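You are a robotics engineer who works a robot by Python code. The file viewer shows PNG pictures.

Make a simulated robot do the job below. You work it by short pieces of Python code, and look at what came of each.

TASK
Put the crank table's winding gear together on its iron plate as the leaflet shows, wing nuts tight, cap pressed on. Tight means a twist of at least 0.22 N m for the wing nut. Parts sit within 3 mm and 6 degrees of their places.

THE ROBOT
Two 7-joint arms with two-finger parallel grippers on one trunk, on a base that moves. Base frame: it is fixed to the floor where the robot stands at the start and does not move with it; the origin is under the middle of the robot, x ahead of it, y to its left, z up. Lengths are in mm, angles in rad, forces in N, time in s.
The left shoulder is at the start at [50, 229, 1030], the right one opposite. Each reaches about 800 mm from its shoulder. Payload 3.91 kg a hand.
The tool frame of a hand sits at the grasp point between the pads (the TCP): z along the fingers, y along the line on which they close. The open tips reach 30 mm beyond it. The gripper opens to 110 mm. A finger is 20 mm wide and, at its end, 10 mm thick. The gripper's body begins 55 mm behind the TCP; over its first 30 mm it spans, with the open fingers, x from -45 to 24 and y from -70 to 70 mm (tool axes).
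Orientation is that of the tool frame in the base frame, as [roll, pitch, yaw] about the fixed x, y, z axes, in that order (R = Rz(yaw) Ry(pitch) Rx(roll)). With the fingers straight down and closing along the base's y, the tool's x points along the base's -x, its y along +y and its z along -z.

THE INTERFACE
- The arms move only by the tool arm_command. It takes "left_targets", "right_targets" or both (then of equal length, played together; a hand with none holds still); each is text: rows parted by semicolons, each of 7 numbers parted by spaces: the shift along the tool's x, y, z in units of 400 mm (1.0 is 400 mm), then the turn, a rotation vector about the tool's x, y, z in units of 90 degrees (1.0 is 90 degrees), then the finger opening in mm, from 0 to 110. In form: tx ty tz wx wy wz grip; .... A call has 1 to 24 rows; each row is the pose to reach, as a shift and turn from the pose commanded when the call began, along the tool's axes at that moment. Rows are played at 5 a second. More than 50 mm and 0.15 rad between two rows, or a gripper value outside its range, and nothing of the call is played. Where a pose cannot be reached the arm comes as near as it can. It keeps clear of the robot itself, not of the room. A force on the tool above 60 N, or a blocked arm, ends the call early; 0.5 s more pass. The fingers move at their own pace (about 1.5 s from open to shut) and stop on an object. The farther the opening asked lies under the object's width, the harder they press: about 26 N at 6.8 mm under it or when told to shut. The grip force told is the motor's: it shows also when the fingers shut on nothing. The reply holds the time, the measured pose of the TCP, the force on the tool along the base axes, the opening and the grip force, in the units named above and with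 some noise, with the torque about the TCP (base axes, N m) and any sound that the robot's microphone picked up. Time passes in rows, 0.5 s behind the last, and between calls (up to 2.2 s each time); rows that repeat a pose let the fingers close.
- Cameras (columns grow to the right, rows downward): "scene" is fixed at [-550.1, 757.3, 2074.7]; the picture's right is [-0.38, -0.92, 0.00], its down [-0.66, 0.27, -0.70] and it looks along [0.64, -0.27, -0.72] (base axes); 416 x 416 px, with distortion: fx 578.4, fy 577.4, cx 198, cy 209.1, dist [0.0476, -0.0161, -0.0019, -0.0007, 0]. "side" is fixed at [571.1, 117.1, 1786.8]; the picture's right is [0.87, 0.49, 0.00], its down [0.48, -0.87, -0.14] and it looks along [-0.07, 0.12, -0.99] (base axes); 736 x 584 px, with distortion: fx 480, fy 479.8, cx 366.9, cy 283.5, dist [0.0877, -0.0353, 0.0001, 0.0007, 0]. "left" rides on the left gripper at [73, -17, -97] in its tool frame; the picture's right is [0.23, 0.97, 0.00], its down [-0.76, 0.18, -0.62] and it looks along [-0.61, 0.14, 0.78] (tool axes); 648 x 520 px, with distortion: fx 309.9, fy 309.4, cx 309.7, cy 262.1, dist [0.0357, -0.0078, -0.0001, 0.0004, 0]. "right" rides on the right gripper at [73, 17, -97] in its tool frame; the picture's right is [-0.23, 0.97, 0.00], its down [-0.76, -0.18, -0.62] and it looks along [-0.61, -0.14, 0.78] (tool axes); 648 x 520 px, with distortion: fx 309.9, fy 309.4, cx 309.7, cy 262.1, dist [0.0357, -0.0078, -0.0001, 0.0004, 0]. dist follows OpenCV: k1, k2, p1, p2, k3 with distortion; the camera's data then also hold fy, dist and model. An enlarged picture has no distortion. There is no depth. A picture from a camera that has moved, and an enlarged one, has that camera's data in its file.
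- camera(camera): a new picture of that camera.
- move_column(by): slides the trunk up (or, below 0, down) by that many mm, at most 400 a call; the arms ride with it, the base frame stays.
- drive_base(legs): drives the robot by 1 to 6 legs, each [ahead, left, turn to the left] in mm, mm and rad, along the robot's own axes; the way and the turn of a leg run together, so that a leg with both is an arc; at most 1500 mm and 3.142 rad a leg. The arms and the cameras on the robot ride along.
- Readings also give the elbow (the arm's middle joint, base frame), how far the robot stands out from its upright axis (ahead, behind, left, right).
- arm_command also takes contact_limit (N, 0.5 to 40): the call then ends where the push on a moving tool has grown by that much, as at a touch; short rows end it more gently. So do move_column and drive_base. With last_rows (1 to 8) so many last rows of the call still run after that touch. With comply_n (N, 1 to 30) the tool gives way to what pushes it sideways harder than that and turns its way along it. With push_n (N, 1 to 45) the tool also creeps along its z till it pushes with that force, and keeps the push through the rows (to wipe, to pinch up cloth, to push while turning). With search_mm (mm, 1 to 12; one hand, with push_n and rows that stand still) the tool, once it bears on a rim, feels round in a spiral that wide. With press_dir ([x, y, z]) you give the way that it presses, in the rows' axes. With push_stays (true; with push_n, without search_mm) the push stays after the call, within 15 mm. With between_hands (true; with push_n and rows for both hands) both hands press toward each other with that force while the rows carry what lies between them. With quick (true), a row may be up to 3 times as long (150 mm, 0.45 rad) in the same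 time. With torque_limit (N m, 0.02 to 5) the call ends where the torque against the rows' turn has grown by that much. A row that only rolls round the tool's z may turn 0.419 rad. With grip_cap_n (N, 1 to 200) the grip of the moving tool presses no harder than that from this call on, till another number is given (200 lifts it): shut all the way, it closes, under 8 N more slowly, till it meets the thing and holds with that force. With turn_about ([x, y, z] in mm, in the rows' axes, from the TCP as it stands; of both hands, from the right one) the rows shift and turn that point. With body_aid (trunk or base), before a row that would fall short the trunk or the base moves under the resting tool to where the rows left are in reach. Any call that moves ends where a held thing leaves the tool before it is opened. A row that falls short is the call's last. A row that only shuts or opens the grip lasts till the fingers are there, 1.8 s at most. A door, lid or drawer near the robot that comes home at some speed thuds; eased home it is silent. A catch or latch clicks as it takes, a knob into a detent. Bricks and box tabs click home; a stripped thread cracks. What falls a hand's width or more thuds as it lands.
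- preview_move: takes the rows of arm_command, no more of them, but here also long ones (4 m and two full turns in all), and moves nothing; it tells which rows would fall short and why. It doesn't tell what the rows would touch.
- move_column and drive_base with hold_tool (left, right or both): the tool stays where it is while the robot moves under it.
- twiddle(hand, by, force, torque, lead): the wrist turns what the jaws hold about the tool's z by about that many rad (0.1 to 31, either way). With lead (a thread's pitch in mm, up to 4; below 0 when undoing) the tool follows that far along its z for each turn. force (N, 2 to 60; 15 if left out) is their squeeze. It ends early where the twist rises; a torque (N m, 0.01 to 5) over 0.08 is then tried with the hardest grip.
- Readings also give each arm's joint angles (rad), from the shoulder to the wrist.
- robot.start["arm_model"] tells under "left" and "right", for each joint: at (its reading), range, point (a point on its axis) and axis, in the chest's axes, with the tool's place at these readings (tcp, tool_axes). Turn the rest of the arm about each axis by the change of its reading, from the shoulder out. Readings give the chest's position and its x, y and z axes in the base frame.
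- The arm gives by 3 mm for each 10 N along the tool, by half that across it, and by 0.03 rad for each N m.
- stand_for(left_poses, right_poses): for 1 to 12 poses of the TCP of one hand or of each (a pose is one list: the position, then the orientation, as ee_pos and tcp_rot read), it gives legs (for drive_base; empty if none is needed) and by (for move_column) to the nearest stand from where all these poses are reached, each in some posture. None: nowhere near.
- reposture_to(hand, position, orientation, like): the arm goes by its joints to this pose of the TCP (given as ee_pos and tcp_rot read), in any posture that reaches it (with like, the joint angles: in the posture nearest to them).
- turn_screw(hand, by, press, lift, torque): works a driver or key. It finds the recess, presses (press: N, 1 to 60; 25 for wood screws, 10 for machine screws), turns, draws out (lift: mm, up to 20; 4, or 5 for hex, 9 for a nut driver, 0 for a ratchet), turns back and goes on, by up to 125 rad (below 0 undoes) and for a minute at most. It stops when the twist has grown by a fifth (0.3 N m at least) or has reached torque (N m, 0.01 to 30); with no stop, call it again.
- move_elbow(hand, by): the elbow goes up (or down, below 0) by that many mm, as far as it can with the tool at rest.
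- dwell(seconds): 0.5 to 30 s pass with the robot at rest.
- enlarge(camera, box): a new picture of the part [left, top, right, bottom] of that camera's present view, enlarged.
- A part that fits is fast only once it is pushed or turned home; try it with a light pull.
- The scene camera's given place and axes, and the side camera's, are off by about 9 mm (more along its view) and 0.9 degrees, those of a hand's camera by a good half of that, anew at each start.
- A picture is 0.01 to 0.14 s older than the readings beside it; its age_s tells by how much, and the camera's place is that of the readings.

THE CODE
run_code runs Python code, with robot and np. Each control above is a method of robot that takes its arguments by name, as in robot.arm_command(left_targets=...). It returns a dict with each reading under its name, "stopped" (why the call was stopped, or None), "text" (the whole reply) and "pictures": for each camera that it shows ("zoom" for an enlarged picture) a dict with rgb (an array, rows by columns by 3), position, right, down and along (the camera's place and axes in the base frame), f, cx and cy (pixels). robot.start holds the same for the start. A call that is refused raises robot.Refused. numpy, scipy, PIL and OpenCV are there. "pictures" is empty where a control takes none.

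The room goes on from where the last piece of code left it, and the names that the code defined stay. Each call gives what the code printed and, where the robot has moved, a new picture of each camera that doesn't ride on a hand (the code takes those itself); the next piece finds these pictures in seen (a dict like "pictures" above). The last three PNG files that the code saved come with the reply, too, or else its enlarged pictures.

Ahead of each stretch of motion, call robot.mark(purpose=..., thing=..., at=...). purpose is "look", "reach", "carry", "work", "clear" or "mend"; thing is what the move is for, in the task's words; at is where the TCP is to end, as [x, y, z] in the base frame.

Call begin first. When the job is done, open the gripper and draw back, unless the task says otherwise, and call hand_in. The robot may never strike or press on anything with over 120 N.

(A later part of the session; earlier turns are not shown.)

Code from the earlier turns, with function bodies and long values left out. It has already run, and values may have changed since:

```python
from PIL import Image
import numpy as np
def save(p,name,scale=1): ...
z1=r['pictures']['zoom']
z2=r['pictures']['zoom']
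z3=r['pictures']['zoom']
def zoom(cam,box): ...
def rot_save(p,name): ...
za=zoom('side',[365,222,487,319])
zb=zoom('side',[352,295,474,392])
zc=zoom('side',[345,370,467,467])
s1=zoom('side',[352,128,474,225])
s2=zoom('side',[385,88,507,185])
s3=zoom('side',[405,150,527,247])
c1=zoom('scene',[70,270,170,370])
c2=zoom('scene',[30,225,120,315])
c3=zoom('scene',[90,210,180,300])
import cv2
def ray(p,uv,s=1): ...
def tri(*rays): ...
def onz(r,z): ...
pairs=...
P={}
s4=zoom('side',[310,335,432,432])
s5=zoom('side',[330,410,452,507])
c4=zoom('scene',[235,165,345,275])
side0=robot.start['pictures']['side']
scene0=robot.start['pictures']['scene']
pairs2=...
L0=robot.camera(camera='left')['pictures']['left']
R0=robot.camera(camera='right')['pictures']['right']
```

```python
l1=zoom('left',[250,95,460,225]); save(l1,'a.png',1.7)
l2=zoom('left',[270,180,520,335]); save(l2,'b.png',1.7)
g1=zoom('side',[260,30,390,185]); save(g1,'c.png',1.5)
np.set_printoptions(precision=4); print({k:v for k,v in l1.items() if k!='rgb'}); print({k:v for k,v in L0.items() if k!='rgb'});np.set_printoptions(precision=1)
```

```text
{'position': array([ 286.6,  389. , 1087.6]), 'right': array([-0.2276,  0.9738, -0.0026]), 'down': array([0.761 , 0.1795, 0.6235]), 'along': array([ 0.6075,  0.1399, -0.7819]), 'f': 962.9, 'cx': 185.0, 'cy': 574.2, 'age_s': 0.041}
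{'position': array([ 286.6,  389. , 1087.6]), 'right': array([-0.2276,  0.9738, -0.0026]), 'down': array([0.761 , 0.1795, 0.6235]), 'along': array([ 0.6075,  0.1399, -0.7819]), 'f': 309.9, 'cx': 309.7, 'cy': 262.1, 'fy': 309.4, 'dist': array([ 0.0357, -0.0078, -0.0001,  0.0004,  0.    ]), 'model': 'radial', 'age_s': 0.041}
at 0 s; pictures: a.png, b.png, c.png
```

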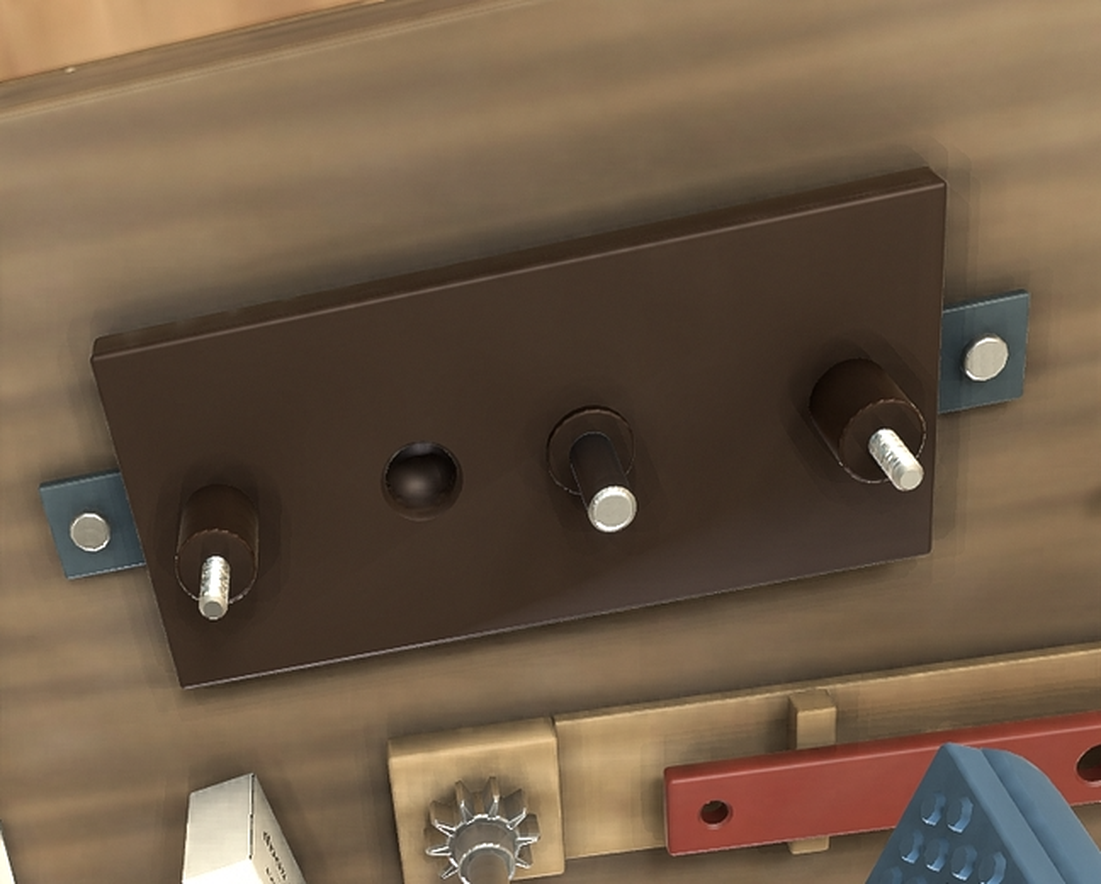

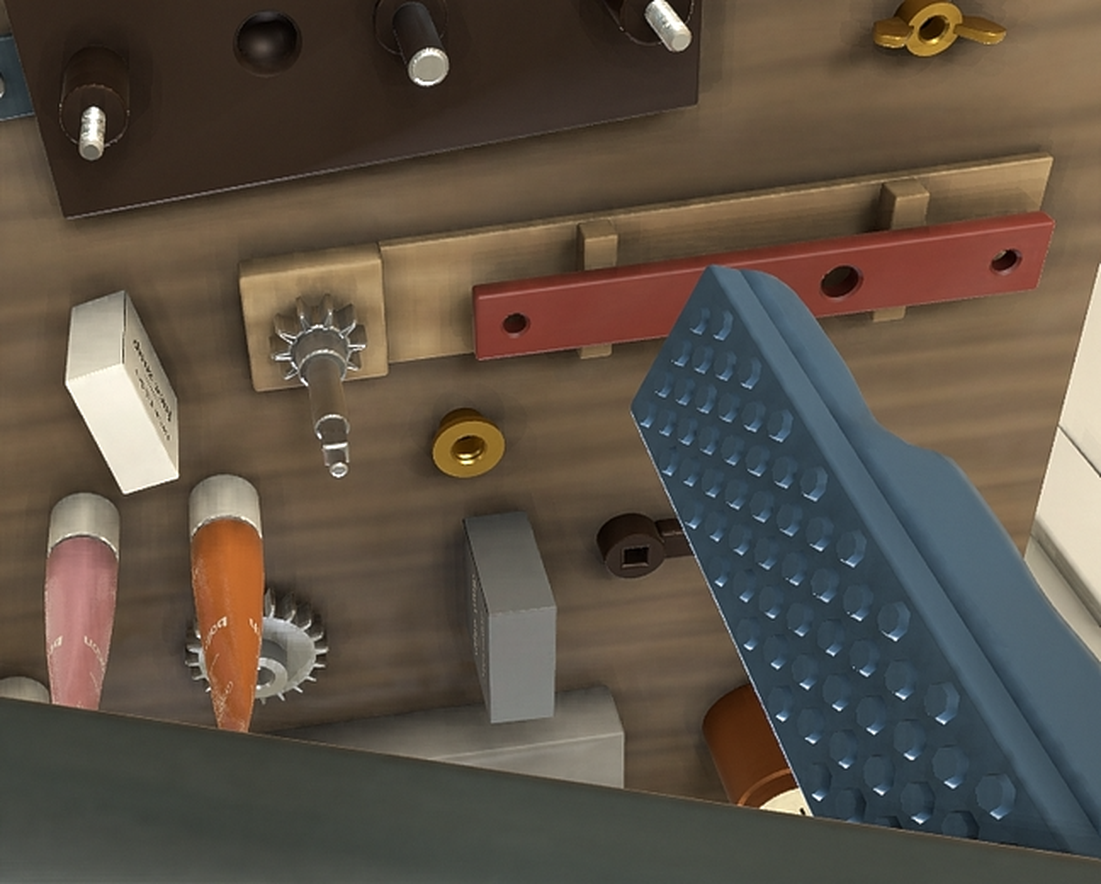

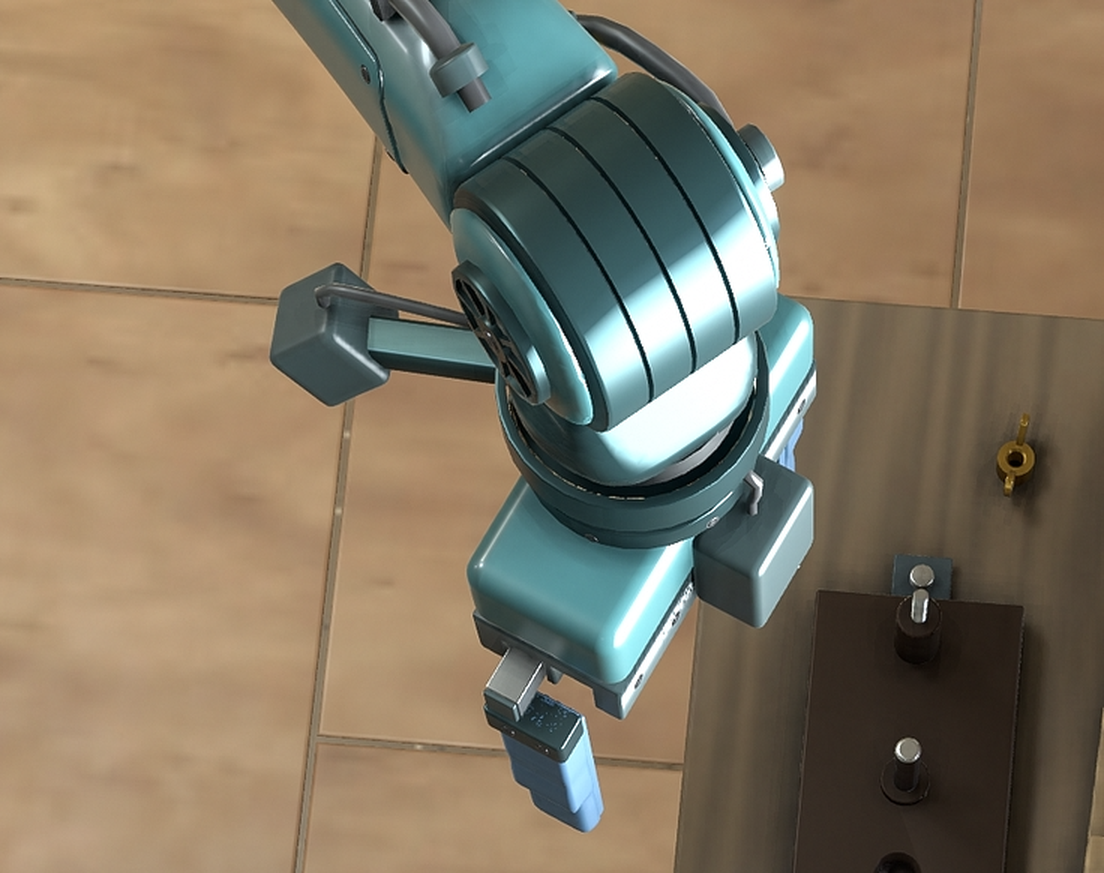

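```python
g2=zoom('scene',[200,200,416,416]); save(g2,'a.png',2.4)
g3=zoom('side',[0,130,350,408]); save(g3,'b.png',1.5)
g4=zoom('scene',[285,120,385,230]); save(g4,'c.png',2.4)
```

```text
at 0 s; pictures: a.png, b.png, c.png
```

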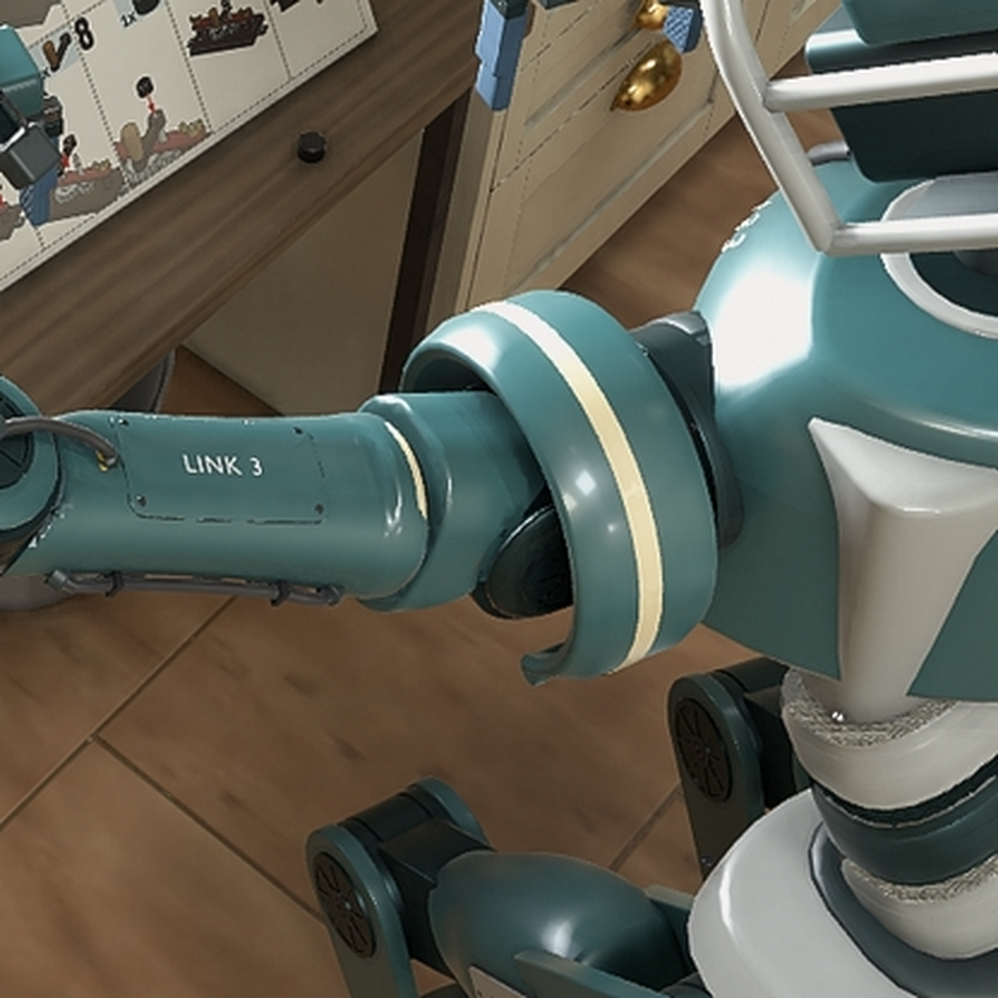

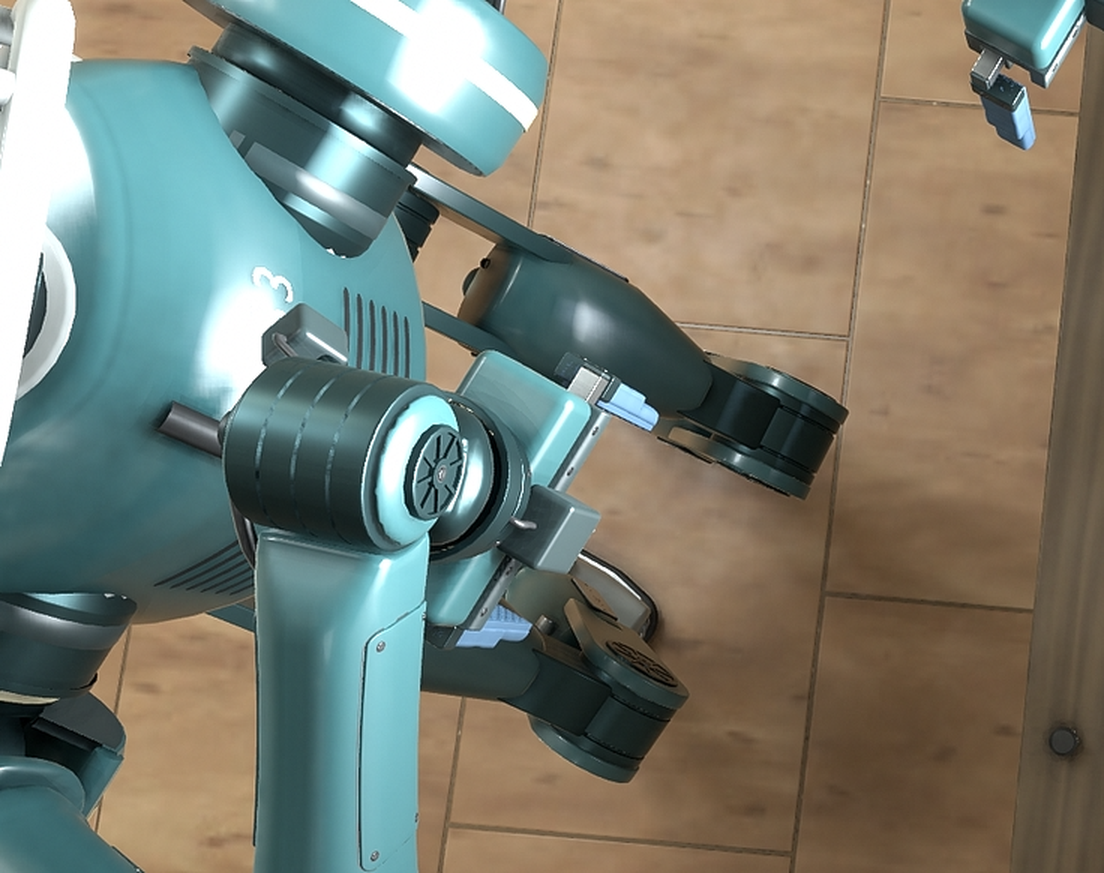

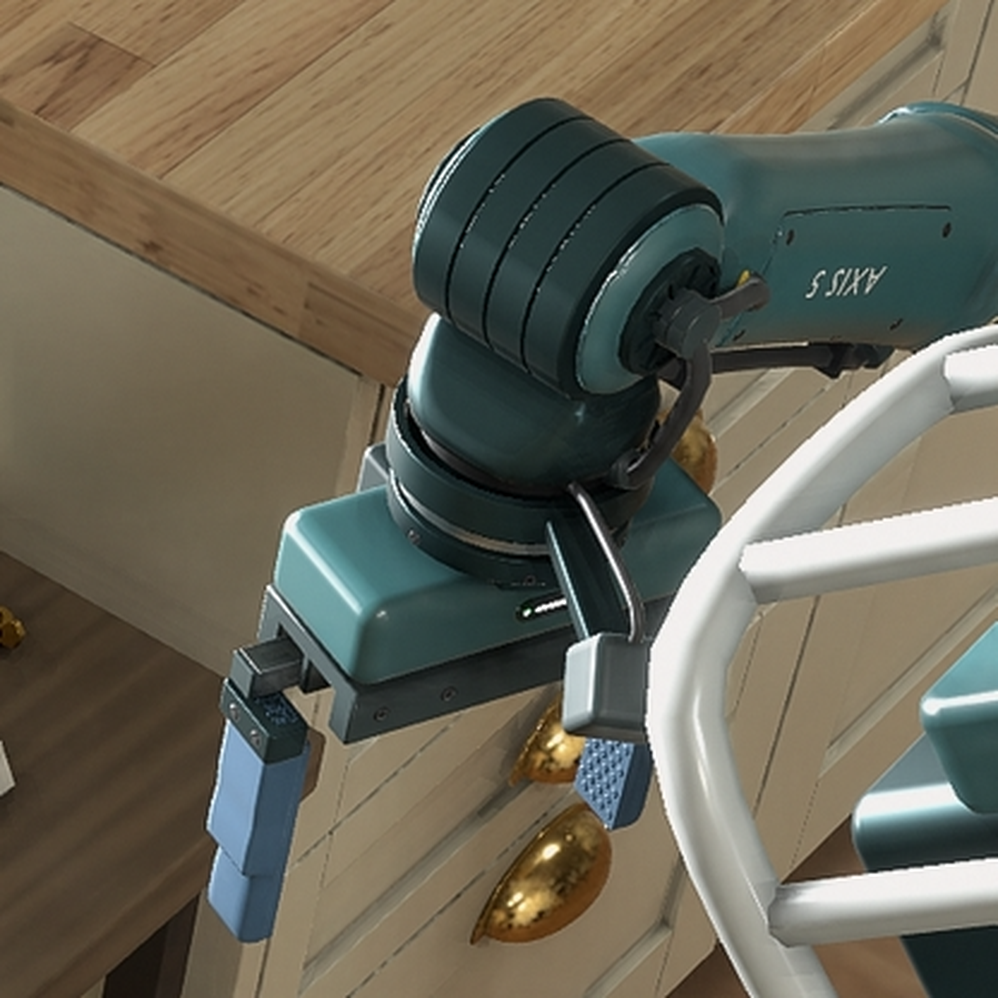

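```python
from scipy.spatial.transform import Rotation as Rot
from scipy.optimize import least_squares
def camR(p):
    M=np.array([p['right'],p['down'],p['along']],float).T
    U,_,Vt=np.linalg.svd(M); return U@Vt
def normuv(p,uv,s=1):
    u=(uv[0]+0.5)/s-0.5; v=(uv[1]+0.5)/s-0.5
    if p.get('dist') is not None:
        K=np.array([[p['f'],0,p['cx']],[0,p.get('fy',p['f']),p['cy']],[0,0,1.]])
        return cv2.undistortPoints(np.array([[[u,v]]],float),K,np.array(p['dist'],float))[0,0]
    return np.array([(u-p['cx'])/p['f'],(v-p['cy'])/p['f']])
for p in (s1,s2,s3,s4,s5,z1,z3,za,zb,zc,g1,g3,side0): p['cam']='side'
for p in (c1,c2,c3,c4,z2,g2,g4,scene0): p['cam']='scene'
for p in (l1,l2,L0): p['cam']='left'
R0['cam']='right'
OBS=[]
def ob(name,p,uv,s=1,sig=1.5): OBS.append((name,p,normuv(p,uv,s),sig/s/p['f']))
for k,v in list(pairs.items())+[(k,pairs2[k]) for k in('cap','nutB','leaf_br','leaf_tr','leaf_tl')]:
    for p,uv,s in v: ob(k,p,uv,s,2.0)
for k,uv in dict(studA_top=(908,477),axle_top=(611,508),hole=(422,480),screwA=(986,358),platecornerA1=(945,181),platecornerA2=(930,552),br4=(714,811),
   studB_top=(212,606),screwB=(89,532),platecornerB1=(92,359),platecornerB2=(183,687)).items(): ob(k,l1,uv,1.7)
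for k,uv in dict(studB_top=(288,642),screwB=(273,830),platecornerB1=(113,759),platecornerB2=(443,787)).items(): ob(k,s1,uv,1.5)
for k,uv in dict(br1=(1005,260),br2=(841,281),br4=(515,323),bush=(468,449),crankhole=(636,556),piniontop=(338,469),nutA=(934,32),wheel=(265,677),bathsoap1=(555,606),bathsoap2=(553,715),facesoap=(124,492)).items(): 
    if k not in('facesoap',): ob(k,l2,uv,1.7,2.0)
ob('cap',R0,(518,368),1.5); ob('leaf_br',R0,(453,434),1.5); ob('screwB',R0,(856,230),1.5); ob('studB_top',R0,(943,227),1.5); ob('platecornerB1',R0,(862,183),1.5); ob('platecornerB2',R0,(885,257),1.5)
DELTA={c:np.zeros(6) for c in('side','scene','left','right')}
SAMEZ=[['platecornerA1','platecornerA2','platecornerB1','platecornerB2','hole'],['br1','br2','br3','br4'],['nutA','nutB'],['studA_top','studB_top'],['screwA','screwB'],['leaf_tl','leaf_tr']]
def pose(p,D=None):
    d=(D or DELTA)[p['cam']]; R=camR(p)
    return R@Rot.from_rotvec(d[3:]).as_matrix(), np.array(p['position'],float)+R@d[:3]
def cray(p,uv,s=1):
    R,o=pose(p); d=R@np.append(normuv(p,uv,s),1); return o,d/np.linalg.norm(d)
def BA(verbose=True):
    names=sorted({o[0] for o in OBS}); idx={n:i for i,n in enumerate(names)}; cams=list(DELTA)
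    X0=[]
    for n in names:
        rs=[]
        for nn,p,xy,sg in OBS:
            if nn==n:
                R,o=pose(p); d=R@np.append(xy,1); rs.append((o,d/np.linalg.norm(d)))
        X0.append(tri(*rs)[0])
    Rs=np.array([camR(o[1]) for o in OBS]); ps=np.array([o[1]['position'] for o in OBS],float)
    ci=np.array([cams.index(o[1]['cam']) for o in OBS]); pi=np.array([idx[o[0]] for o in OBS]); xy=np.array([o[2] for o in OBS]); sg=np.array([o[3] for o in OBS])
    pri=np.array([[5,5,8,.009,.009,.009]]*2+[[3,3,4,.005,.005,.005]]*2)
    def f(x):
        D=x[:24].reshape(4,6); X=x[24:].reshape(-1,3)
        q=np.einsum('nji,nj->ni',Rs,X[pi]-ps)-D[ci,:3]
        q=np.einsum('nji,nj->ni',Rot.from_rotvec(D[:,3:]).as_matrix()[ci],q)
        r=[((q[:,:2]/q[:,2:]-xy)/sg[:,None]).ravel(),(D/pri).ravel()]
        for g in SAMEZ:
            z=np.array([X[idx[n],2] for n in g if n in idx]); r.append((z-z.mean())/0.3)
        return np.concatenate(r)
    x0=np.concatenate([np.concatenate([DELTA[c] for c in cams]),np.ravel(X0)])
    sol=least_squares(f,x0,x_scale='jac',loss='soft_l1',f_scale=2)
    for i,c in enumerate(cams): DELTA[c]=sol.x[6*i:6*i+6]
    for n in names: P[n]=sol.x[24:].reshape(-1,3)[idx[n]]
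    r=f(sol.x)[:2*len(OBS)].reshape(-1,2)
    if verbose:
        for c in cams: print(c,DELTA[c][:3],np.degrees(DELTA[c][3:]).round(2).tolist())
        print('rms',np.sqrt((r**2).mean()))
        for o,rr in zip(OBS,r):
            if np.abs(rr).max()>2.5: print('  out',o[0],o[1]['cam'],rr)
BA()
d=P['studA_top']-P['studB_top']; TH=np.arctan2(-d[0],d[1]); print('table angle',np.degrees(TH))
def UV(X): return np.array([X[0]*np.cos(TH)+X[1]*np.sin(TH),-X[0]*np.sin(TH)+X[1]*np.cos(TH),X[2]])
def XY(U): return np.array([U[0]*np.cos(TH)-U[1]*np.sin(TH),U[0]*np.sin(TH)+U[1]*np.cos(TH),U[2]])
for k in sorted({o[0] for o in OBS}): print(k,P[k],UV(P[k]))
r1=zoom('right',[230,120,480,320]); r1['cam']='right'; save(r1,'a.png',1.5)
```

```text
side [-1.6 -0.1  5.6] [-0.31, -0.62, -0.01]
scene [ 0.3 -0.6 -3.8] [1.24, 0.56, -0.19]
left [ 1.1 -1.4 -3.1] [-0.01, 0.41, 0.19]
right [0.3 2.4 4.2] [-0.14, -0.16, 0.1]
rms 0.471985921450402
  out platecornerB1 right [3.3 0.9]
table angle 24.421931836280656
axle_top [402.2 482.8 760.5] [565.8 273.3 760.5]
bathsoap1 [568.6 586.9 761.4] [760.4 299.3 761.4]
bathsoap2 [619.1 607.9 761.2] [815.1 297.6 761.2]
br1 [428.5 675.8 736.1] [669.6 438.2 736.1]
br2 [445.9 632.  736.1] [667.3 391.1 736.1]
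br3 [460.1 596.7 736.2] [665.7 353.1 736.2]
br4 [481.5 543.  736.1] [662.9 295.3 736.1]
bush [537.9 551.6 724.9] [717.8 279.8 724.9]
cap [533.7  50.3 724.4] [ 506.8 -174.9  724.4]
crankhole [571.4 628.  723.7] [780.  335.6 723.7]
facesoap [549.  453.8 753.9] [687.5 186.2 753.9]
hole [417.9 448.2 726.5] [565.8 235.3 726.5]
knobtop [546.7 686.6 764.1] [781.7 399.1 764.1]
leaf_br [619.4 -48.2 719.1] [ 544.1 -300.   719.1]
leaf_tl [623.7 393.1 974.4] [730.4 100.1 974.4]
leaf_tr [761.8   1.5 974.4] [ 694.2 -313.6  974.4]
nutA [374.8 624.8 722.6] [599.5 413.9 722.6]
nutB [699.8 -83.1 722.6] [ 602.8 -365.   722.6]
orangetop1 [571.5 477.6 833.5] [717.8 198.6 833.5]
orangetop2 [604.7 482.6 833.5] [750.1 189.5 833.5]
piniontop [504.  487.9 794.7] [660.6 235.9 794.7]
pinktop1 [591.  429.1 832.8] [715.6 146.3 832.8]
pinktop2 [623.6 438.9 833.2] [749.3 141.8 833.2]
platecornerA1 [333.  535.4 726.5] [524.5 349.8 726.5]
platecornerA2 [407.7 569.2 726.4] [606.5 349.8 726.4]
platecornerB1 [408.  370.8 726.4] [524.8 168.9 726.4]
platecornerB2 [482.8 404.6 726.4] [606.8 168.8 726.4]
screwA [365.1 564.  719.6] [565.6 362.6 719.6]
screwB [450.7 375.9 719.7] [565.8 156.  719.7]
studA_top [378.4 535.1 771.9] [565.8 330.8 771.9]
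studB_top [437.4 405.2 772. ] [565.8 188.2 772. ]
wheel [651.5 510.3 734.4] [804.2 195.3 734.4]
at 0 s; pictures: a.png
```

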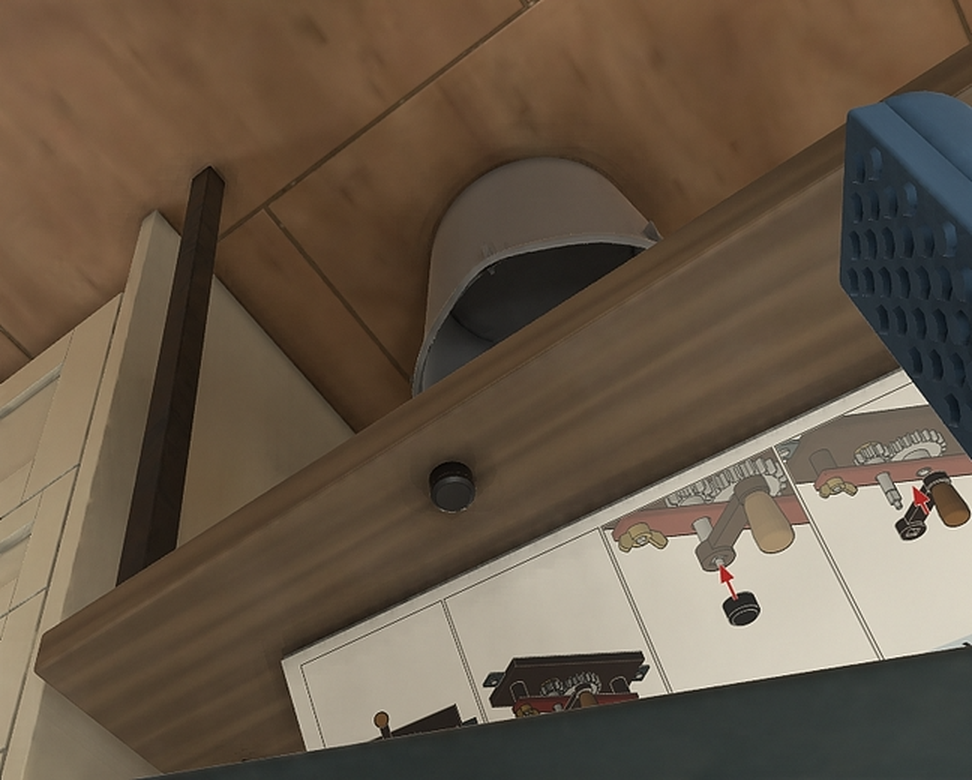

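```python
print('bin foot',UV(onz(cray(r1,(540,157),1.5),0)))
for z in (200,250,300,350): print('bin rim',UV(onz(cray(r1,(560,236),1.5),z)),UV(onz(cray(r1,(415,380),1.5),z)), 'scene',UV(onz(cray(g2,(172,355),2.4),z)))
print('leg',UV(onz(cray(r1,(210,170),1.5),0)),'counter foot',UV(onz(cray(r1,(157,211),1.5),0)))
print('table near edge',UV(onz(cray(side0,(374,86)),714)),UV(onz(cray(side0,(321,477)),714)),UV(onz(cray(side0,(589,97)),714)))
for z in (850,900,950): print('counter corner',UV(onz(cray(side0,(307,522)),z)),UV(onz(cray(side0,(615,556)),z)))
print('counter back',UV(tri(cray(side0,(615,556)),cray(scene0,(207,93)))[0]))
print('knee',[UV(onz(cray(g3,(830,450),1.5),z)) for z in (350,400,450)], tri(cray(g3,(790,490),1.5),cray(g2,(430,790),2.4)))
print('camera housing',tri(cray(g1,(330,335),1.5),cray(scene0,(206,216))))
print('leaflet bl',UV(onz(cray(side0,(386,239)),719)))
def Rdown(ang):
    # ang: angle of the hand about vertical, 0 = camera toward the robot's side of the table (table frame), + = counter-clockwise
    return Rot.from_euler('z',TH+ang).as_matrix()@np.array([[-1,0,0],[0,1,0],[0,0,-1.]])
def rpy(R): return Rot.from_matrix(R).as_euler('xyz')
def PZ(u,v,z,a): return [float(x) for x in list(XY([u,v,z]))+list(rpy(Rdown(a)))]
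lp=[PZ(718,280,745,0),PZ(566,235,760,0),PZ(804,195,755,-np.pi/2),PZ(804,195,880,-np.pi/2),PZ(780,360,748,-np.pi/2),PZ(600,414,748,np.pi/2),PZ(566,331,790,0),PZ(666,367,760,np.pi/2),PZ(566,260,785,-np.pi/2)]
rp=[PZ(603,-365,748,0),PZ(507,-175,748,0),PZ(566,188,790,0),PZ(566,235,820,0)]
print(robot.stand_for(left_poses=lp,right_poses=rp)['text'])
print(robot.stand_for(left_poses=lp)['text'])
```

```text
bin foot [ 701.9 -125.1    0. ]
bin rim [ 687.3 -130.6  200. ] [ 727.2 -305.4  200. ] scene [ 705.5 -306.2  200. ]
bin rim [ 663.  -125.5  250. ] [ 700.9 -291.1  250. ] scene [ 681.7 -273.6  250. ]
bin rim [ 638.8 -120.4  300. ] [ 674.6 -276.9  300. ] scene [ 657.8 -241.   300. ]
bin rim [ 614.6 -115.2  350. ] [ 648.3 -262.6  350. ] scene [ 634.  -208.4  350. ]
leg [ 516.3 -386.5    0. ] counter foot [ 515.7 -455.7    0. ]
table near edge [521.  475.9 714. ] [ 481.6 -407.1  714. ] [1013.6  481.2  714. ]
counter corner [ 475.  -449.3  850. ] [1019.2 -451.   850. ]
counter corner [ 480.  -432.1  900. ] [ 994.9 -433.7  900. ]
counter corner [ 484.9 -414.9  950. ] [ 970.6 -416.4  950. ]
counter back [1001.3 -434.   893.9]
knee [array([238.7,  64.2, 350. ]), array([250.2,  57.4, 400. ]), array([261.6,  50.7, 450. ])] (array([198.4, 104.8, 429.9]), [1.4, 1.4])
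camera housing (array([ 290.6,  373.1, 1141.1]), [2.7, 2.7])
leaflet bl [578.2 114.2 719. ]
legs: [[225.0, 225.0, 0.0], [0.0, 0.0, 0.262]]
by: -200.0
legs: [[150.0, 150.0, 0.0]]
by: 0.0
at 0 s; pictures: scene, side
```

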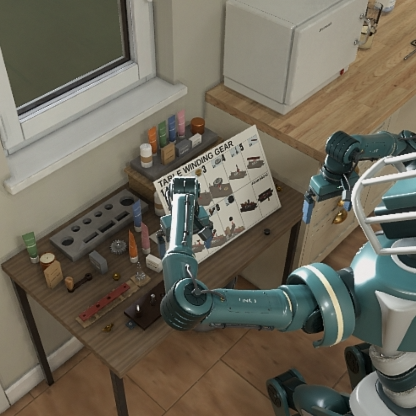

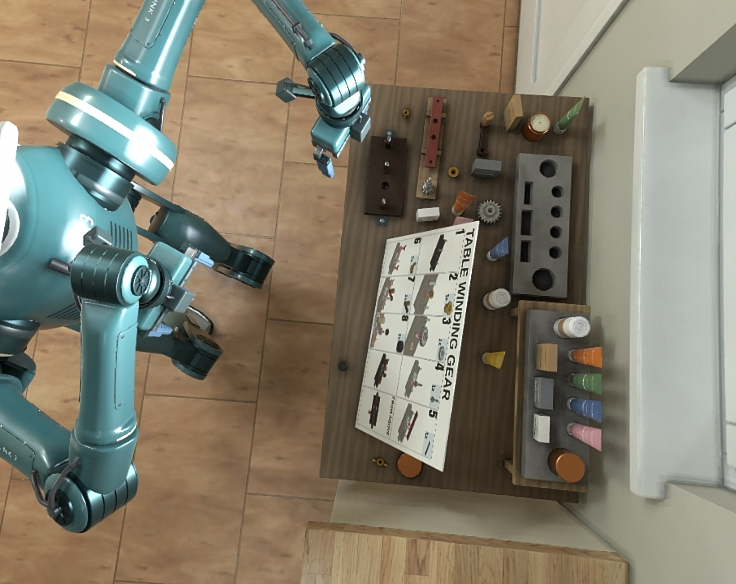

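```python
AM=robot.start['arm_model']
def fk(h,q):
    m=AM[h]; T=np.eye(4); pts=[]
    for i in range(7):
        a=np.array(m['axis'][i]); p=np.array(m['point'][i]); pts.append(T[:3,:3]@p+T[:3,3])
        R=Rot.from_rotvec(a/np.linalg.norm(a)*(q[i]-m['at'][i])).as_matrix(); A=np.eye(4); A[:3,:3]=R; A[:3,3]=p-R@p; T=T@A
    return T[:3,:3]@np.array(m['tcp'])+T[:3,3], T[:3,:3]@np.array(m['tool_axes']).T, np.array(pts)
def ik(h,pc,Rc,q0):
    lo,hi=np.array(AM[h]['range']).T
    def f(q):
        p,R,_=fk(h,q); return np.concatenate([p-pc,200*Rot.from_matrix(Rc.T@R).as_rotvec(),1.0*(q-q0)])
    s=least_squares(f,np.clip(q0,lo+1e-3,hi-1e-3),bounds=(lo,hi)); return s.x,np.linalg.norm(s.fun[:6])
def test(h,u0,v0,zc,lst):
    q=np.array(AM[h]['at'])
    for n,(u,v,z,a) in lst:
        Rc=Rot.from_euler('z',np.radians(a)).as_matrix()@np.diag([-1,1,-1.])
        q,e=ik(h,np.array([u-u0,v-v0,z-zc]),Rc,q); el=fk(h,q)[2][3]+[u0,v0,zc]
        print(h,n,q.round(2).tolist(),round(e,1),'elbow',el)
test('left',225,90,1031,[('bush',(718,280,750,-90)),('hole',(566,235,760,-90)),('wheel',(804,195,757,0)),('wheelup',(804,195,880,0)),('axle',(566,273,770,0)),('pin',(661,236,790,-90)),('br',(666,367,760,-90)),('br0',(566,260,860,0)),('br2',(566,260,785,90)),('nutA',(600,414,746,90)),('studA',(566,331,790,90)),('studA',(566,331,790,-90)),('crank',(780,336,746,-90))])
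test('right',225,90,1031,[('wait',(500,-200,950,0)),('nutB',(603,-365,746,0)),('mid',(520,-50,880,0)),('studB',(566,188,790,90)),('studB',(566,188,790,0)),('studB',(566,188,790,-90)),('cap',(507,-175,746,0)),('pin',(566,235,820,90))])
```

```text
left bush [-1.15, 2.57, 0.7, 1.72, 1.89, -0.86, -0.69] 25.3 elbow [ 525.2  477.  1125.6]
left hole [-1.15, 2.57, 0.8, 2.2, 1.56, -0.94, -0.09] 0.8 elbow [ 525.3  475.9 1127.1]
left wheel [-1.15, 2.57, 0.8, 1.67, 1.89, -0.75, 0.88] 106.2 elbow [ 525.3  475.8 1127.2]
left wheelup [-1.15, 2.57, 1.09, 1.55, 1.92, -1.12, 0.85] 72.5 elbow [ 525.1  472.9 1132.3]
left axle [-1.15, 2.38, 0.82, 2.24, 1.54, -1.03, 1.37] 0.0 elbow [ 495.5  521.4 1114.2]
left pin [-1.15, 2.57, 0.88, 1.89, 1.8, -1.02, -0.44] 9.0 elbow [ 525.4  474.9 1128.5]
left br [-1.15, 2.29, 0.74, 1.84, 1.73, -1.02, -0.74] 0.0 elbow [ 477.5  542.6 1104.9]
left br0 [-0.69, 2.57, 0.64, 2.26, 2.01, -0.91, 1.18] 0.0 elbow [ 457.   477.8 1226.3]
left br2 [-0.95, 2.57, 0.65, 2.24, 1.7, -0.85, 2.94] 0.0 elbow [ 501.7  477.8 1172.1]
left nutA [-0.9, 2.18, 0.37, 2.05, 1.65, -0.86, 2.4] 0.0 elbow [ 430.2  569.5 1129.4]
left studA [-0.84, 2.33, 0.49, 2.26, 1.68, -0.9, 2.71] 0.0 elbow [ 450.2  537.4 1165.5]
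left studA [-0.89, 2.27, 0.56, 2.26, 1.64, -0.97, -0.42] 0.0 elbow [ 446.9  549.4 1148.7]
left crank [-1.15, 2.57, 0.61, 1.5, 2.06, -0.82, -0.98] 37.4 elbow [ 524.9  478.3 1124.2]
right wait [1.57, 1.39, -1.09, 2.4, -1.2, 1.89, -2.06] 0.0 elbow [ 349.5 -440.4 1040.3]
right nutB [1.18, 1.47, -1.45, 1.81, -1.68, 1.32, -2.79] 0.0 elbow [ 323.8 -445.2 1013.3]
right mid [1.58, 0.8, -1.42, 2.38, -1.45, 1.67, -1.56] 0.0 elbow [ 504.3 -348.4 1036.6]
right studB [1.59, -0.04, -1.75, 1.67, -1.57, 1.39, -3.0] 1.5 elbow [ 584.  -107.4 1033.1]
right studB [1.59, -0.04, -1.75, 1.66, -1.57, 1.39, -1.44] 0.0 elbow [ 584.  -107.4 1033. ]
right studB [1.59, -0.04, -1.75, 1.66, -1.57, 1.39, 0.13] 0.0 elbow [ 584.  -107.3 1033.4]
right cap [1.65, 1.28, -2.08, 2.42, -1.89, 1.27, -1.96] 0.0 elbow [ 380.6 -431.1 1030. ]
right pin [1.58, -0.17, -1.65, 1.52, -1.57, 1.49, -3.0] 5.3 elbow [ 576.8  -65.6 1032.4]
at 0 s; pictures: none, as the robot has not moved
```

```python
def test(h,u0,v0,zc,lst,q=None):
    q=np.array(AM[h]['at'] if q is None else q)
    for n,(u,v,z,a) in lst:
        Rc=Rot.from_euler('z',np.radians(a)).as_matrix()@np.diag([-1,1,-1.])
        q,e=ik(h,np.array([u-u0,v-v0,z-zc]),Rc,q); el=fk(h,q)[2][3]+[u0,v0,zc]
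        print(h,n,q.round(2).tolist(),round(e,1),'elbow',el)
LL=[('hover',(690,290,880,-90)),('bush',(718,280,750,-90)),('hole',(566,235,760,-90)),('wheel',(804,195,757,0)),('wheelup',(804,195,880,0)),('axle',(566,273,770,0)),('pin',(661,236,790,-90)),('br',(666,367,760,-90)),('br0',(566,260,860,0)),('br2',(566,260,785,90)),('nutA',(600,414,746,90)),('studA',(566,331,790,90)),('studA',(566,331,790,-90)),('crank',(780,336,746,-90)),('pin',(566,235,820,0))]
test('left',225,90,1031,LL,[1.6,0.8,-1.4,1.7,1.6,-1.5,-0.5])
# camera housing from enlarged pictures
g5=zoom('scene',[180,190,235,245]); g5['cam']='scene'; save(g5,'a.png',2)
g6=zoom('side',[262,65,322,113]); g6['cam']='side'; save(g6,'b.png',1.2)
```

```text
left hover [1.6, 0.79, -1.49, 1.77, 1.61, -1.67, -0.59] 0.0 elbow [ 506.4  526.1 1039.5]
left bush [1.39, 0.7, -1.6, 1.6, 1.43, -1.43, -0.66] 0.0 elbow [521.3 502.8 985.2]
left hole [1.35, 0.8, -1.63, 2.2, 1.32, -1.49, -0.16] 0.0 elbow [500.1 526.8 979.6]
left wheel [1.38, 0.28, -1.49, 1.04, 1.4, -1.49, 0.76] 0.0 elbow [572.9 385.6 973.4]
left wheelup [1.57, 0.29, -1.42, 1.07, 1.49, -1.7, 0.78] 0.0 elbow [ 577.6  389.3 1032.5]
left axle [1.29, 0.94, -1.53, 2.24, 1.33, -1.53, 1.3] 0.0 elbow [467.6 556.7 977. ]
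left pin [1.41, 0.7, -1.54, 1.85, 1.44, -1.54, -0.41] 0.0 elbow [522.6 502.6 992.4]
left br [1.36, 1.02, -1.56, 1.84, 1.42, -1.43, -0.74] 0.0 elbow [450.8 572.4 993.6]
left br0 [1.57, 0.9, -1.5, 2.26, 1.62, -1.63, 1.36] 0.0 elbow [ 484.   548.8 1032.1]
left br2 [1.35, 0.89, -1.54, 2.24, 1.38, -1.55, 2.92] 0.0 elbow [480.  548.  985.6]
left nutA [1.29, 1.27, -1.57, 2.05, 1.37, -1.37, 2.37] 0.0 elbow [ 380.7  609.5 1000.3]
left studA [1.37, 1.14, -1.53, 2.26, 1.41, -1.51, 2.7] 0.0 elbow [ 419.2  592.6 1001.6]
left studA [1.45, 1.14, -1.63, 2.26, 1.42, -1.48, -0.44] 0.0 elbow [ 421.1  592.5 1011.5]
left crank [1.4, 0.66, -1.6, 1.27, 1.48, -1.41, -0.95] 0.0 elbow [528.7 492.8 987. ]
left pin [1.46, 0.81, -1.53, 2.23, 1.49, -1.59, 1.42] 0.0 elbow [ 502.6  529.  1006.3]
at 0 s; pictures: a.png, b.png
```

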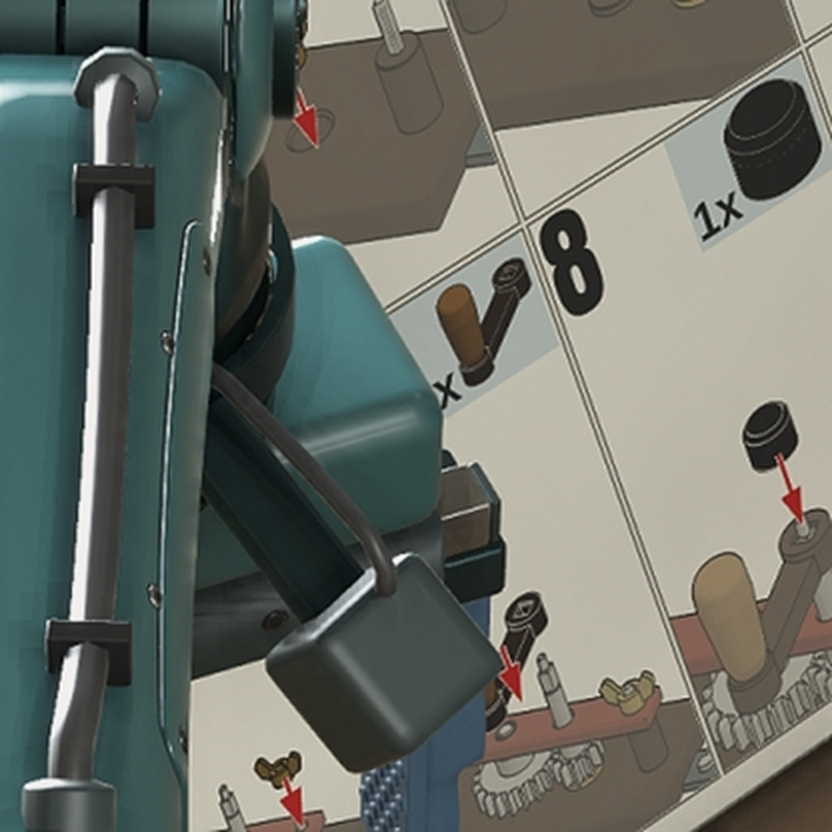

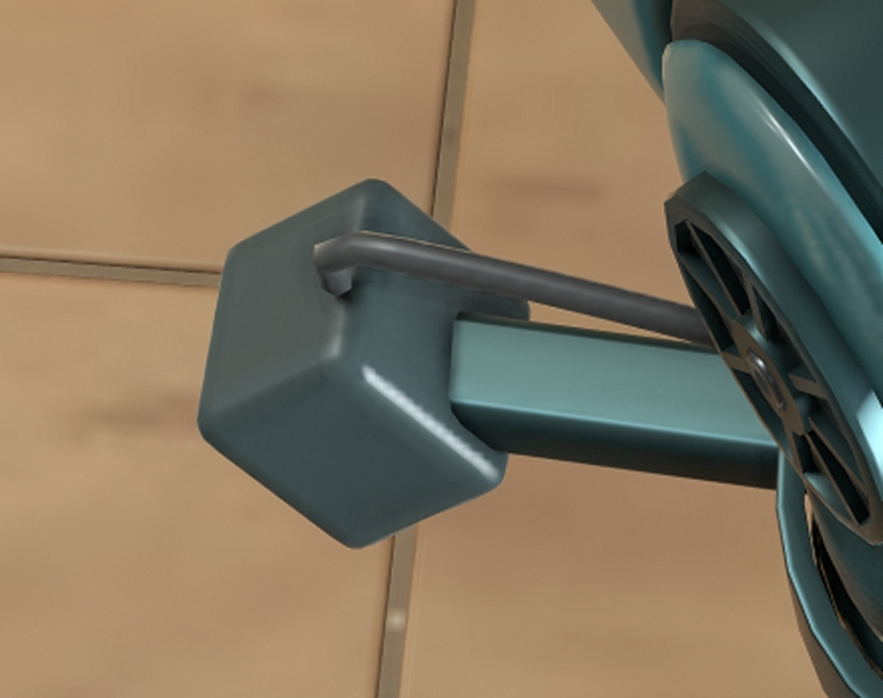

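```python
S=dict(robot.start)
def upd(r):
    for k,v in r.items():
        if k!='pictures': S[k]=v
    return r
def cur(h): return np.array(S[h+'_ee_pos'],float), Rot.from_euler('xyz',S[h+'_tcp_rot']).as_matrix()
def ang(R):
    x=R[:,0]; return np.degrees((np.arctan2(-x[1],-x[0])-TH+np.pi)%(2*np.pi)-np.pi)
def show(h='left'):
    p,R=cur(h); z=UV(R[:,2])
    print(h,'t',S['clock'],'uvz',UV(p).round(2).tolist(),'a',round(ang(R),2),'lean(deg u,v)',np.degrees(z[:2]).round(2).tolist(),'open',S[h+'_opening'],'grip',S[h+'_grasp_force'],'F',UV(S[h+'_force']).round(1).tolist(),'M',UV(S[h+'_moment']).round(3).tolist(),'q',S[h+'_joint angles'],'stop',S['stopped'])
tgt=XY([225,90,0])[:2]; th=TH
V=np.array([[np.sin(th),-(1-np.cos(th))],[1-np.cos(th),np.sin(th)]])/th
leg=np.linalg.solve(V,tgt); print(tgt,leg)
robot.mark(purpose='reach',thing='bush',at=[float(x) for x in XY([718,280,750])])
r=upd(robot.drive_base(legs=[[float(leg[0]),float(leg[1]),float(th)]])); print(r['text']); show('left'); show('right')
```

```text
[167.7 175. ] [202.4 136.6]
clock: 2.1
left_ee_pos: [324.2, 695.4, 991.8]
left_tcp_rot: [-3.141, -0.001, -2.711]
left_force: [0.7, 0.9, -0.4]
left_moment: [-0.01, -0.03, 0.01]
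left_opening: 109.8
left_grasp_force: 0.0
left_joint angles: [-0.108, 1.951, 0.342, 1.897, 2.002, -1.649, 0.431]
left_elbow: [25.2, 675.1, 1152.9]
right_ee_pos: [407.5, 334.7, 1061.4]
right_tcp_rot: [-3.141, 0.0, -2.71]
right_force: [0.1, 0.4, -0.2]
right_moment: [0.02, 0.04, -0.01]
right_opening: 109.9
right_grasp_force: 0.0
right_joint angles: [1.827, 0.016, -1.061, 1.74, -1.197, 2.011, -1.265]
right_elbow: [573.1, 123.6, 1118.5]
trunk travel left (down, up): [-250.0, 253.0]
robot x, y, heading: [166.4, 174.0, 0.428]
stands out: [410.0, 295.0, 585.0, 295.0]
chest position: [167.7, 175.0, 1030.5]
chest axes: [[0.9087, 0.4174, -0.0001], [-0.4174, 0.9087, -0.0003], [0.0, 0.0003, 1.0]]
left t 2.1 uvz [582.71, 499.14, 991.8] a 0.25 lean(deg u,v) [-0.06, -0.03] open 109.8 grip 0.0 F [1.0, 0.5, -0.4] M [-0.022, -0.023, 0.01] q [-0.108, 1.951, 0.342, 1.897, 2.002, -1.649, 0.431] stop None
right t 2.1 uvz [509.42, 136.27, 1061.4] a 0.31 lean(deg u,v) [0.0, -0.03] open 109.9 grip 0.0 F [0.3, 0.3, -0.2] M [0.035, 0.028, -0.01] q [1.827, 0.016, -1.061, 1.74, -1.197, 2.011, -1.265] stop None
at 2 s; pictures: scene, side
```

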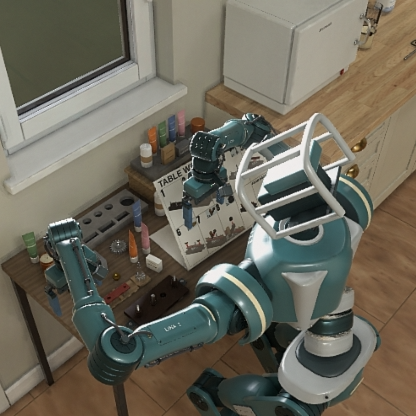

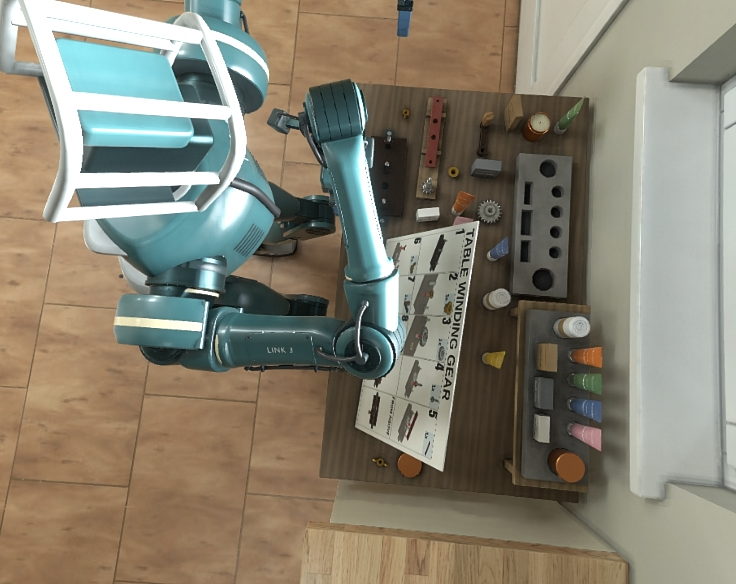

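```python
def snap(c):
    r=robot.camera(camera=c); p=r['pictures'][c]; p['cam']=c; return p
def zoom(cam,box):
    p=robot.enlarge(camera=cam,box=[int(b) for b in box])['pictures']['zoom']; p['cam']=cam; return p
def proj(p,X,s=1):
    R,o=pose(p); q=(np.atleast_2d(X)-o)@R; x=q[:,:2]/q[:,2:]
    if p.get('dist') is not None:
        k1,k2,p1,p2,k3=p['dist']; r2=(x**2).sum(1,keepdims=True); x=x*(1+k1*r2+k2*r2**2)+np.c_[2*p1*x[:,0]*x[:,1]+p2*(r2[:,0]+2*x[:,0]**2),p1*(r2[:,0]+2*x[:,1]**2)+2*p2*x[:,0]*x[:,1]]
    uv=x*[p['f'],p.get('fy',p['f'])]+[p['cx'],p['cy']]
    return np.squeeze((uv+0.5)*s-0.5)
from PIL import ImageDraw
def over(p,name,s=1.7,names=None,curves=()):
    im=Image.fromarray(p['rgb']).resize((int(round(p['rgb'].shape[1]*s)),int(round(p['rgb'].shape[0]*s))),Image.LANCZOS); d=ImageDraw.Draw(im); out={}
    for k in (names if names is not None else sorted({o[0] for o in OBS})):
        u,v=proj(p,P[k],s)
        if 0<u<im.width and 0<v<im.height:
            d.ellipse([u-1.5,v-1.5,u+1.5,v+1.5],fill=(0,255,0)); out[k]=(int(round(u)),int(round(v)))
    for c in curves:
        uv=proj(p,c,s); d.line([tuple(x) for x in uv],fill=(0,255,255),width=1)
    im.save(name); return out
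L1=snap('left'); R1=snap('right')
print(over(L1,'a.png',1.6)); print(over(R1,'b.png',1.6))
```

```text
{'axle_top': (69, 37), 'bathsoap1': (183, 364), 'bathsoap2': (191, 418), 'br1': (384, 281), 'br2': (319, 263), 'br3': (263, 248), 'br4': (173, 224), 'bush': (170, 286), 'cap': (944, 657), 'crankhole': (254, 367), 'hole': (32, 14), 'knobtop': (317, 411), 'nutA': (361, 166), 'piniontop': (4, 226), 'platecornerA2': (257, 152), 'screwA': (279, 82), 'studA_top': (181, 73), 'wheel': (69, 365)}
{'axle_top': (696, 185), 'bathsoap1': (719, 390), 'bathsoap2': (715, 432), 'br1': (888, 256), 'br2': (827, 267), 'br3': (780, 275), 'br4': (710, 287), 'bush': (687, 337), 'cap': (135, 227), 'crankhole': (742, 377), 'facesoap': (592, 345), 'hole': (633, 186), 'knobtop': (829, 390), 'leaf_br': (45, 296), 'leaf_tl': (518, 597), 'nutA': (867, 171), 'nutB': (32, 364), 'orangetop1': (625, 422), 'orangetop2': (617, 451), 'piniontop': (658, 330), 'pinktop1': (562, 430), 'pinktop2': (563, 459), 'platecornerA1': (795, 83), 'platecornerA2': (780, 203), 'platecornerB1': (542, 151), 'platecornerB2': (558, 254), 'screwA': (801, 141), 'screwB': (534, 207), 'studA_top': (787, 168), 'studB_top': (581, 218), 'wheel': (609, 425)}
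at 2 s; pictures: a.png, b.png
```

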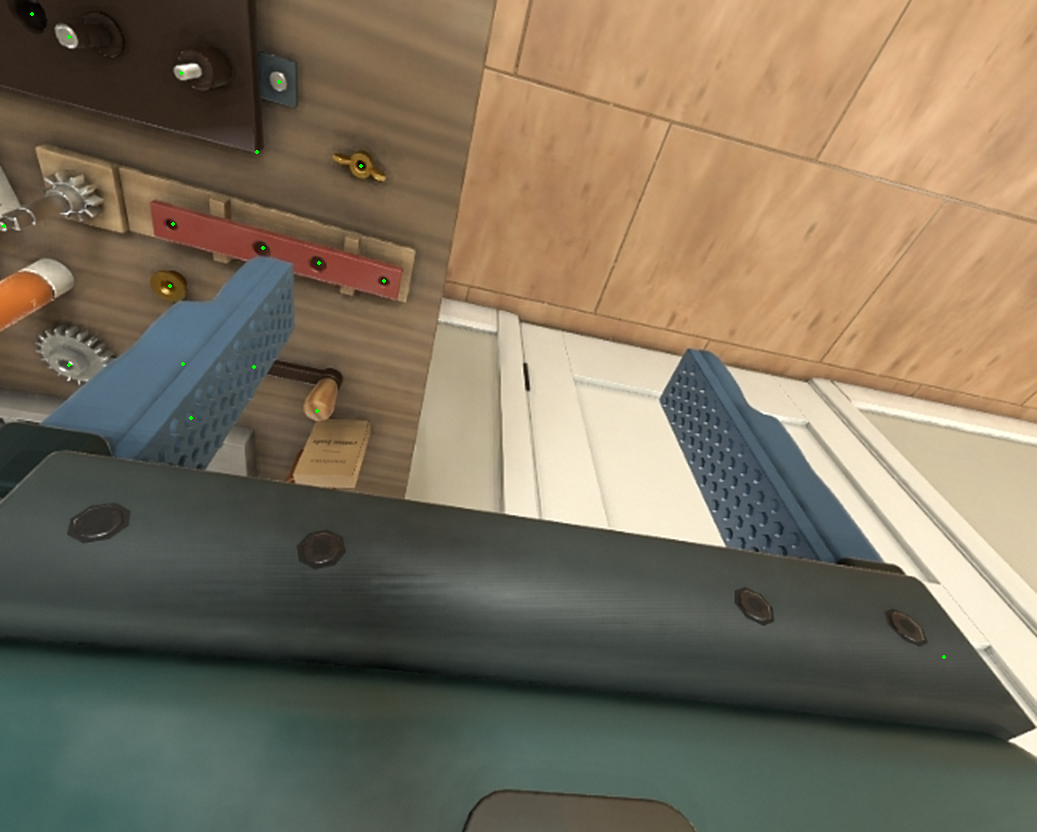

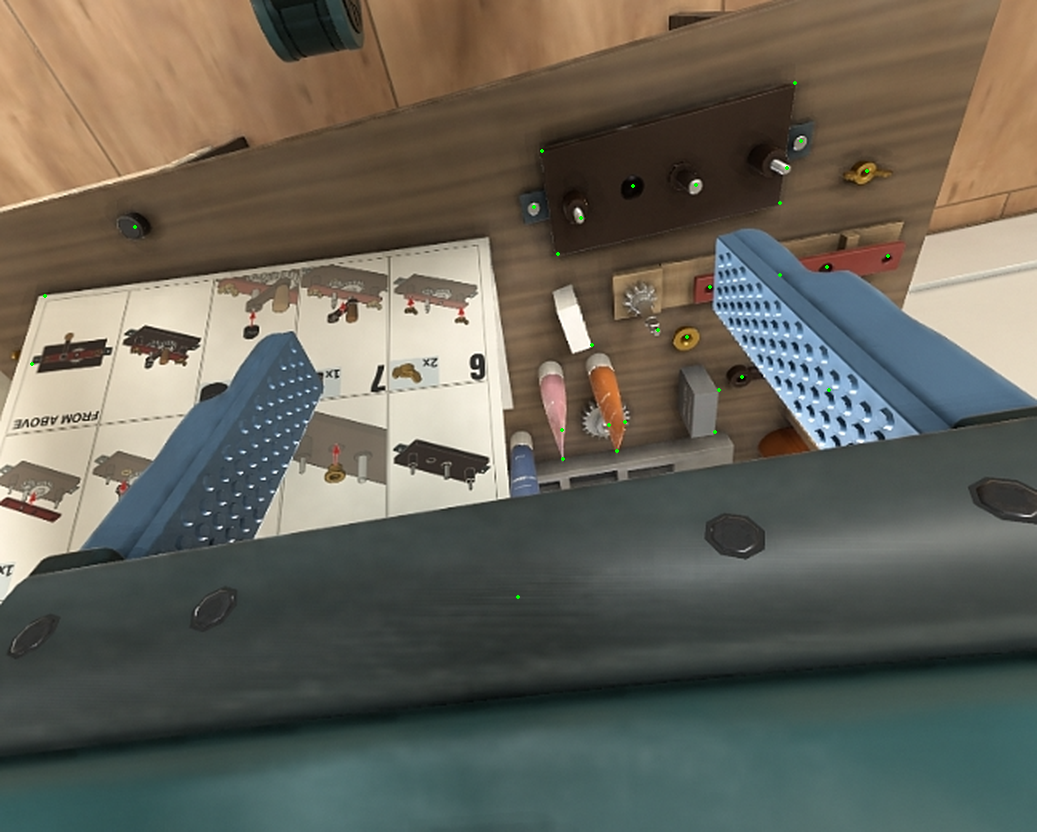

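```python
l3=zoom('left',[0,0,260,208]); print(over(l3,'a.png',1.7,names=[]))
r2=zoom('right',[315,40,575,290]); print(over(r2,'b.png',1.7,names=[]))
r3=zoom('right',[0,115,140,240]); print(over(r3,'c.png',1.2,names=[]))
```

```text
{}
{}
{}
at 2 s; pictures: a.png, b.png, c.png
```

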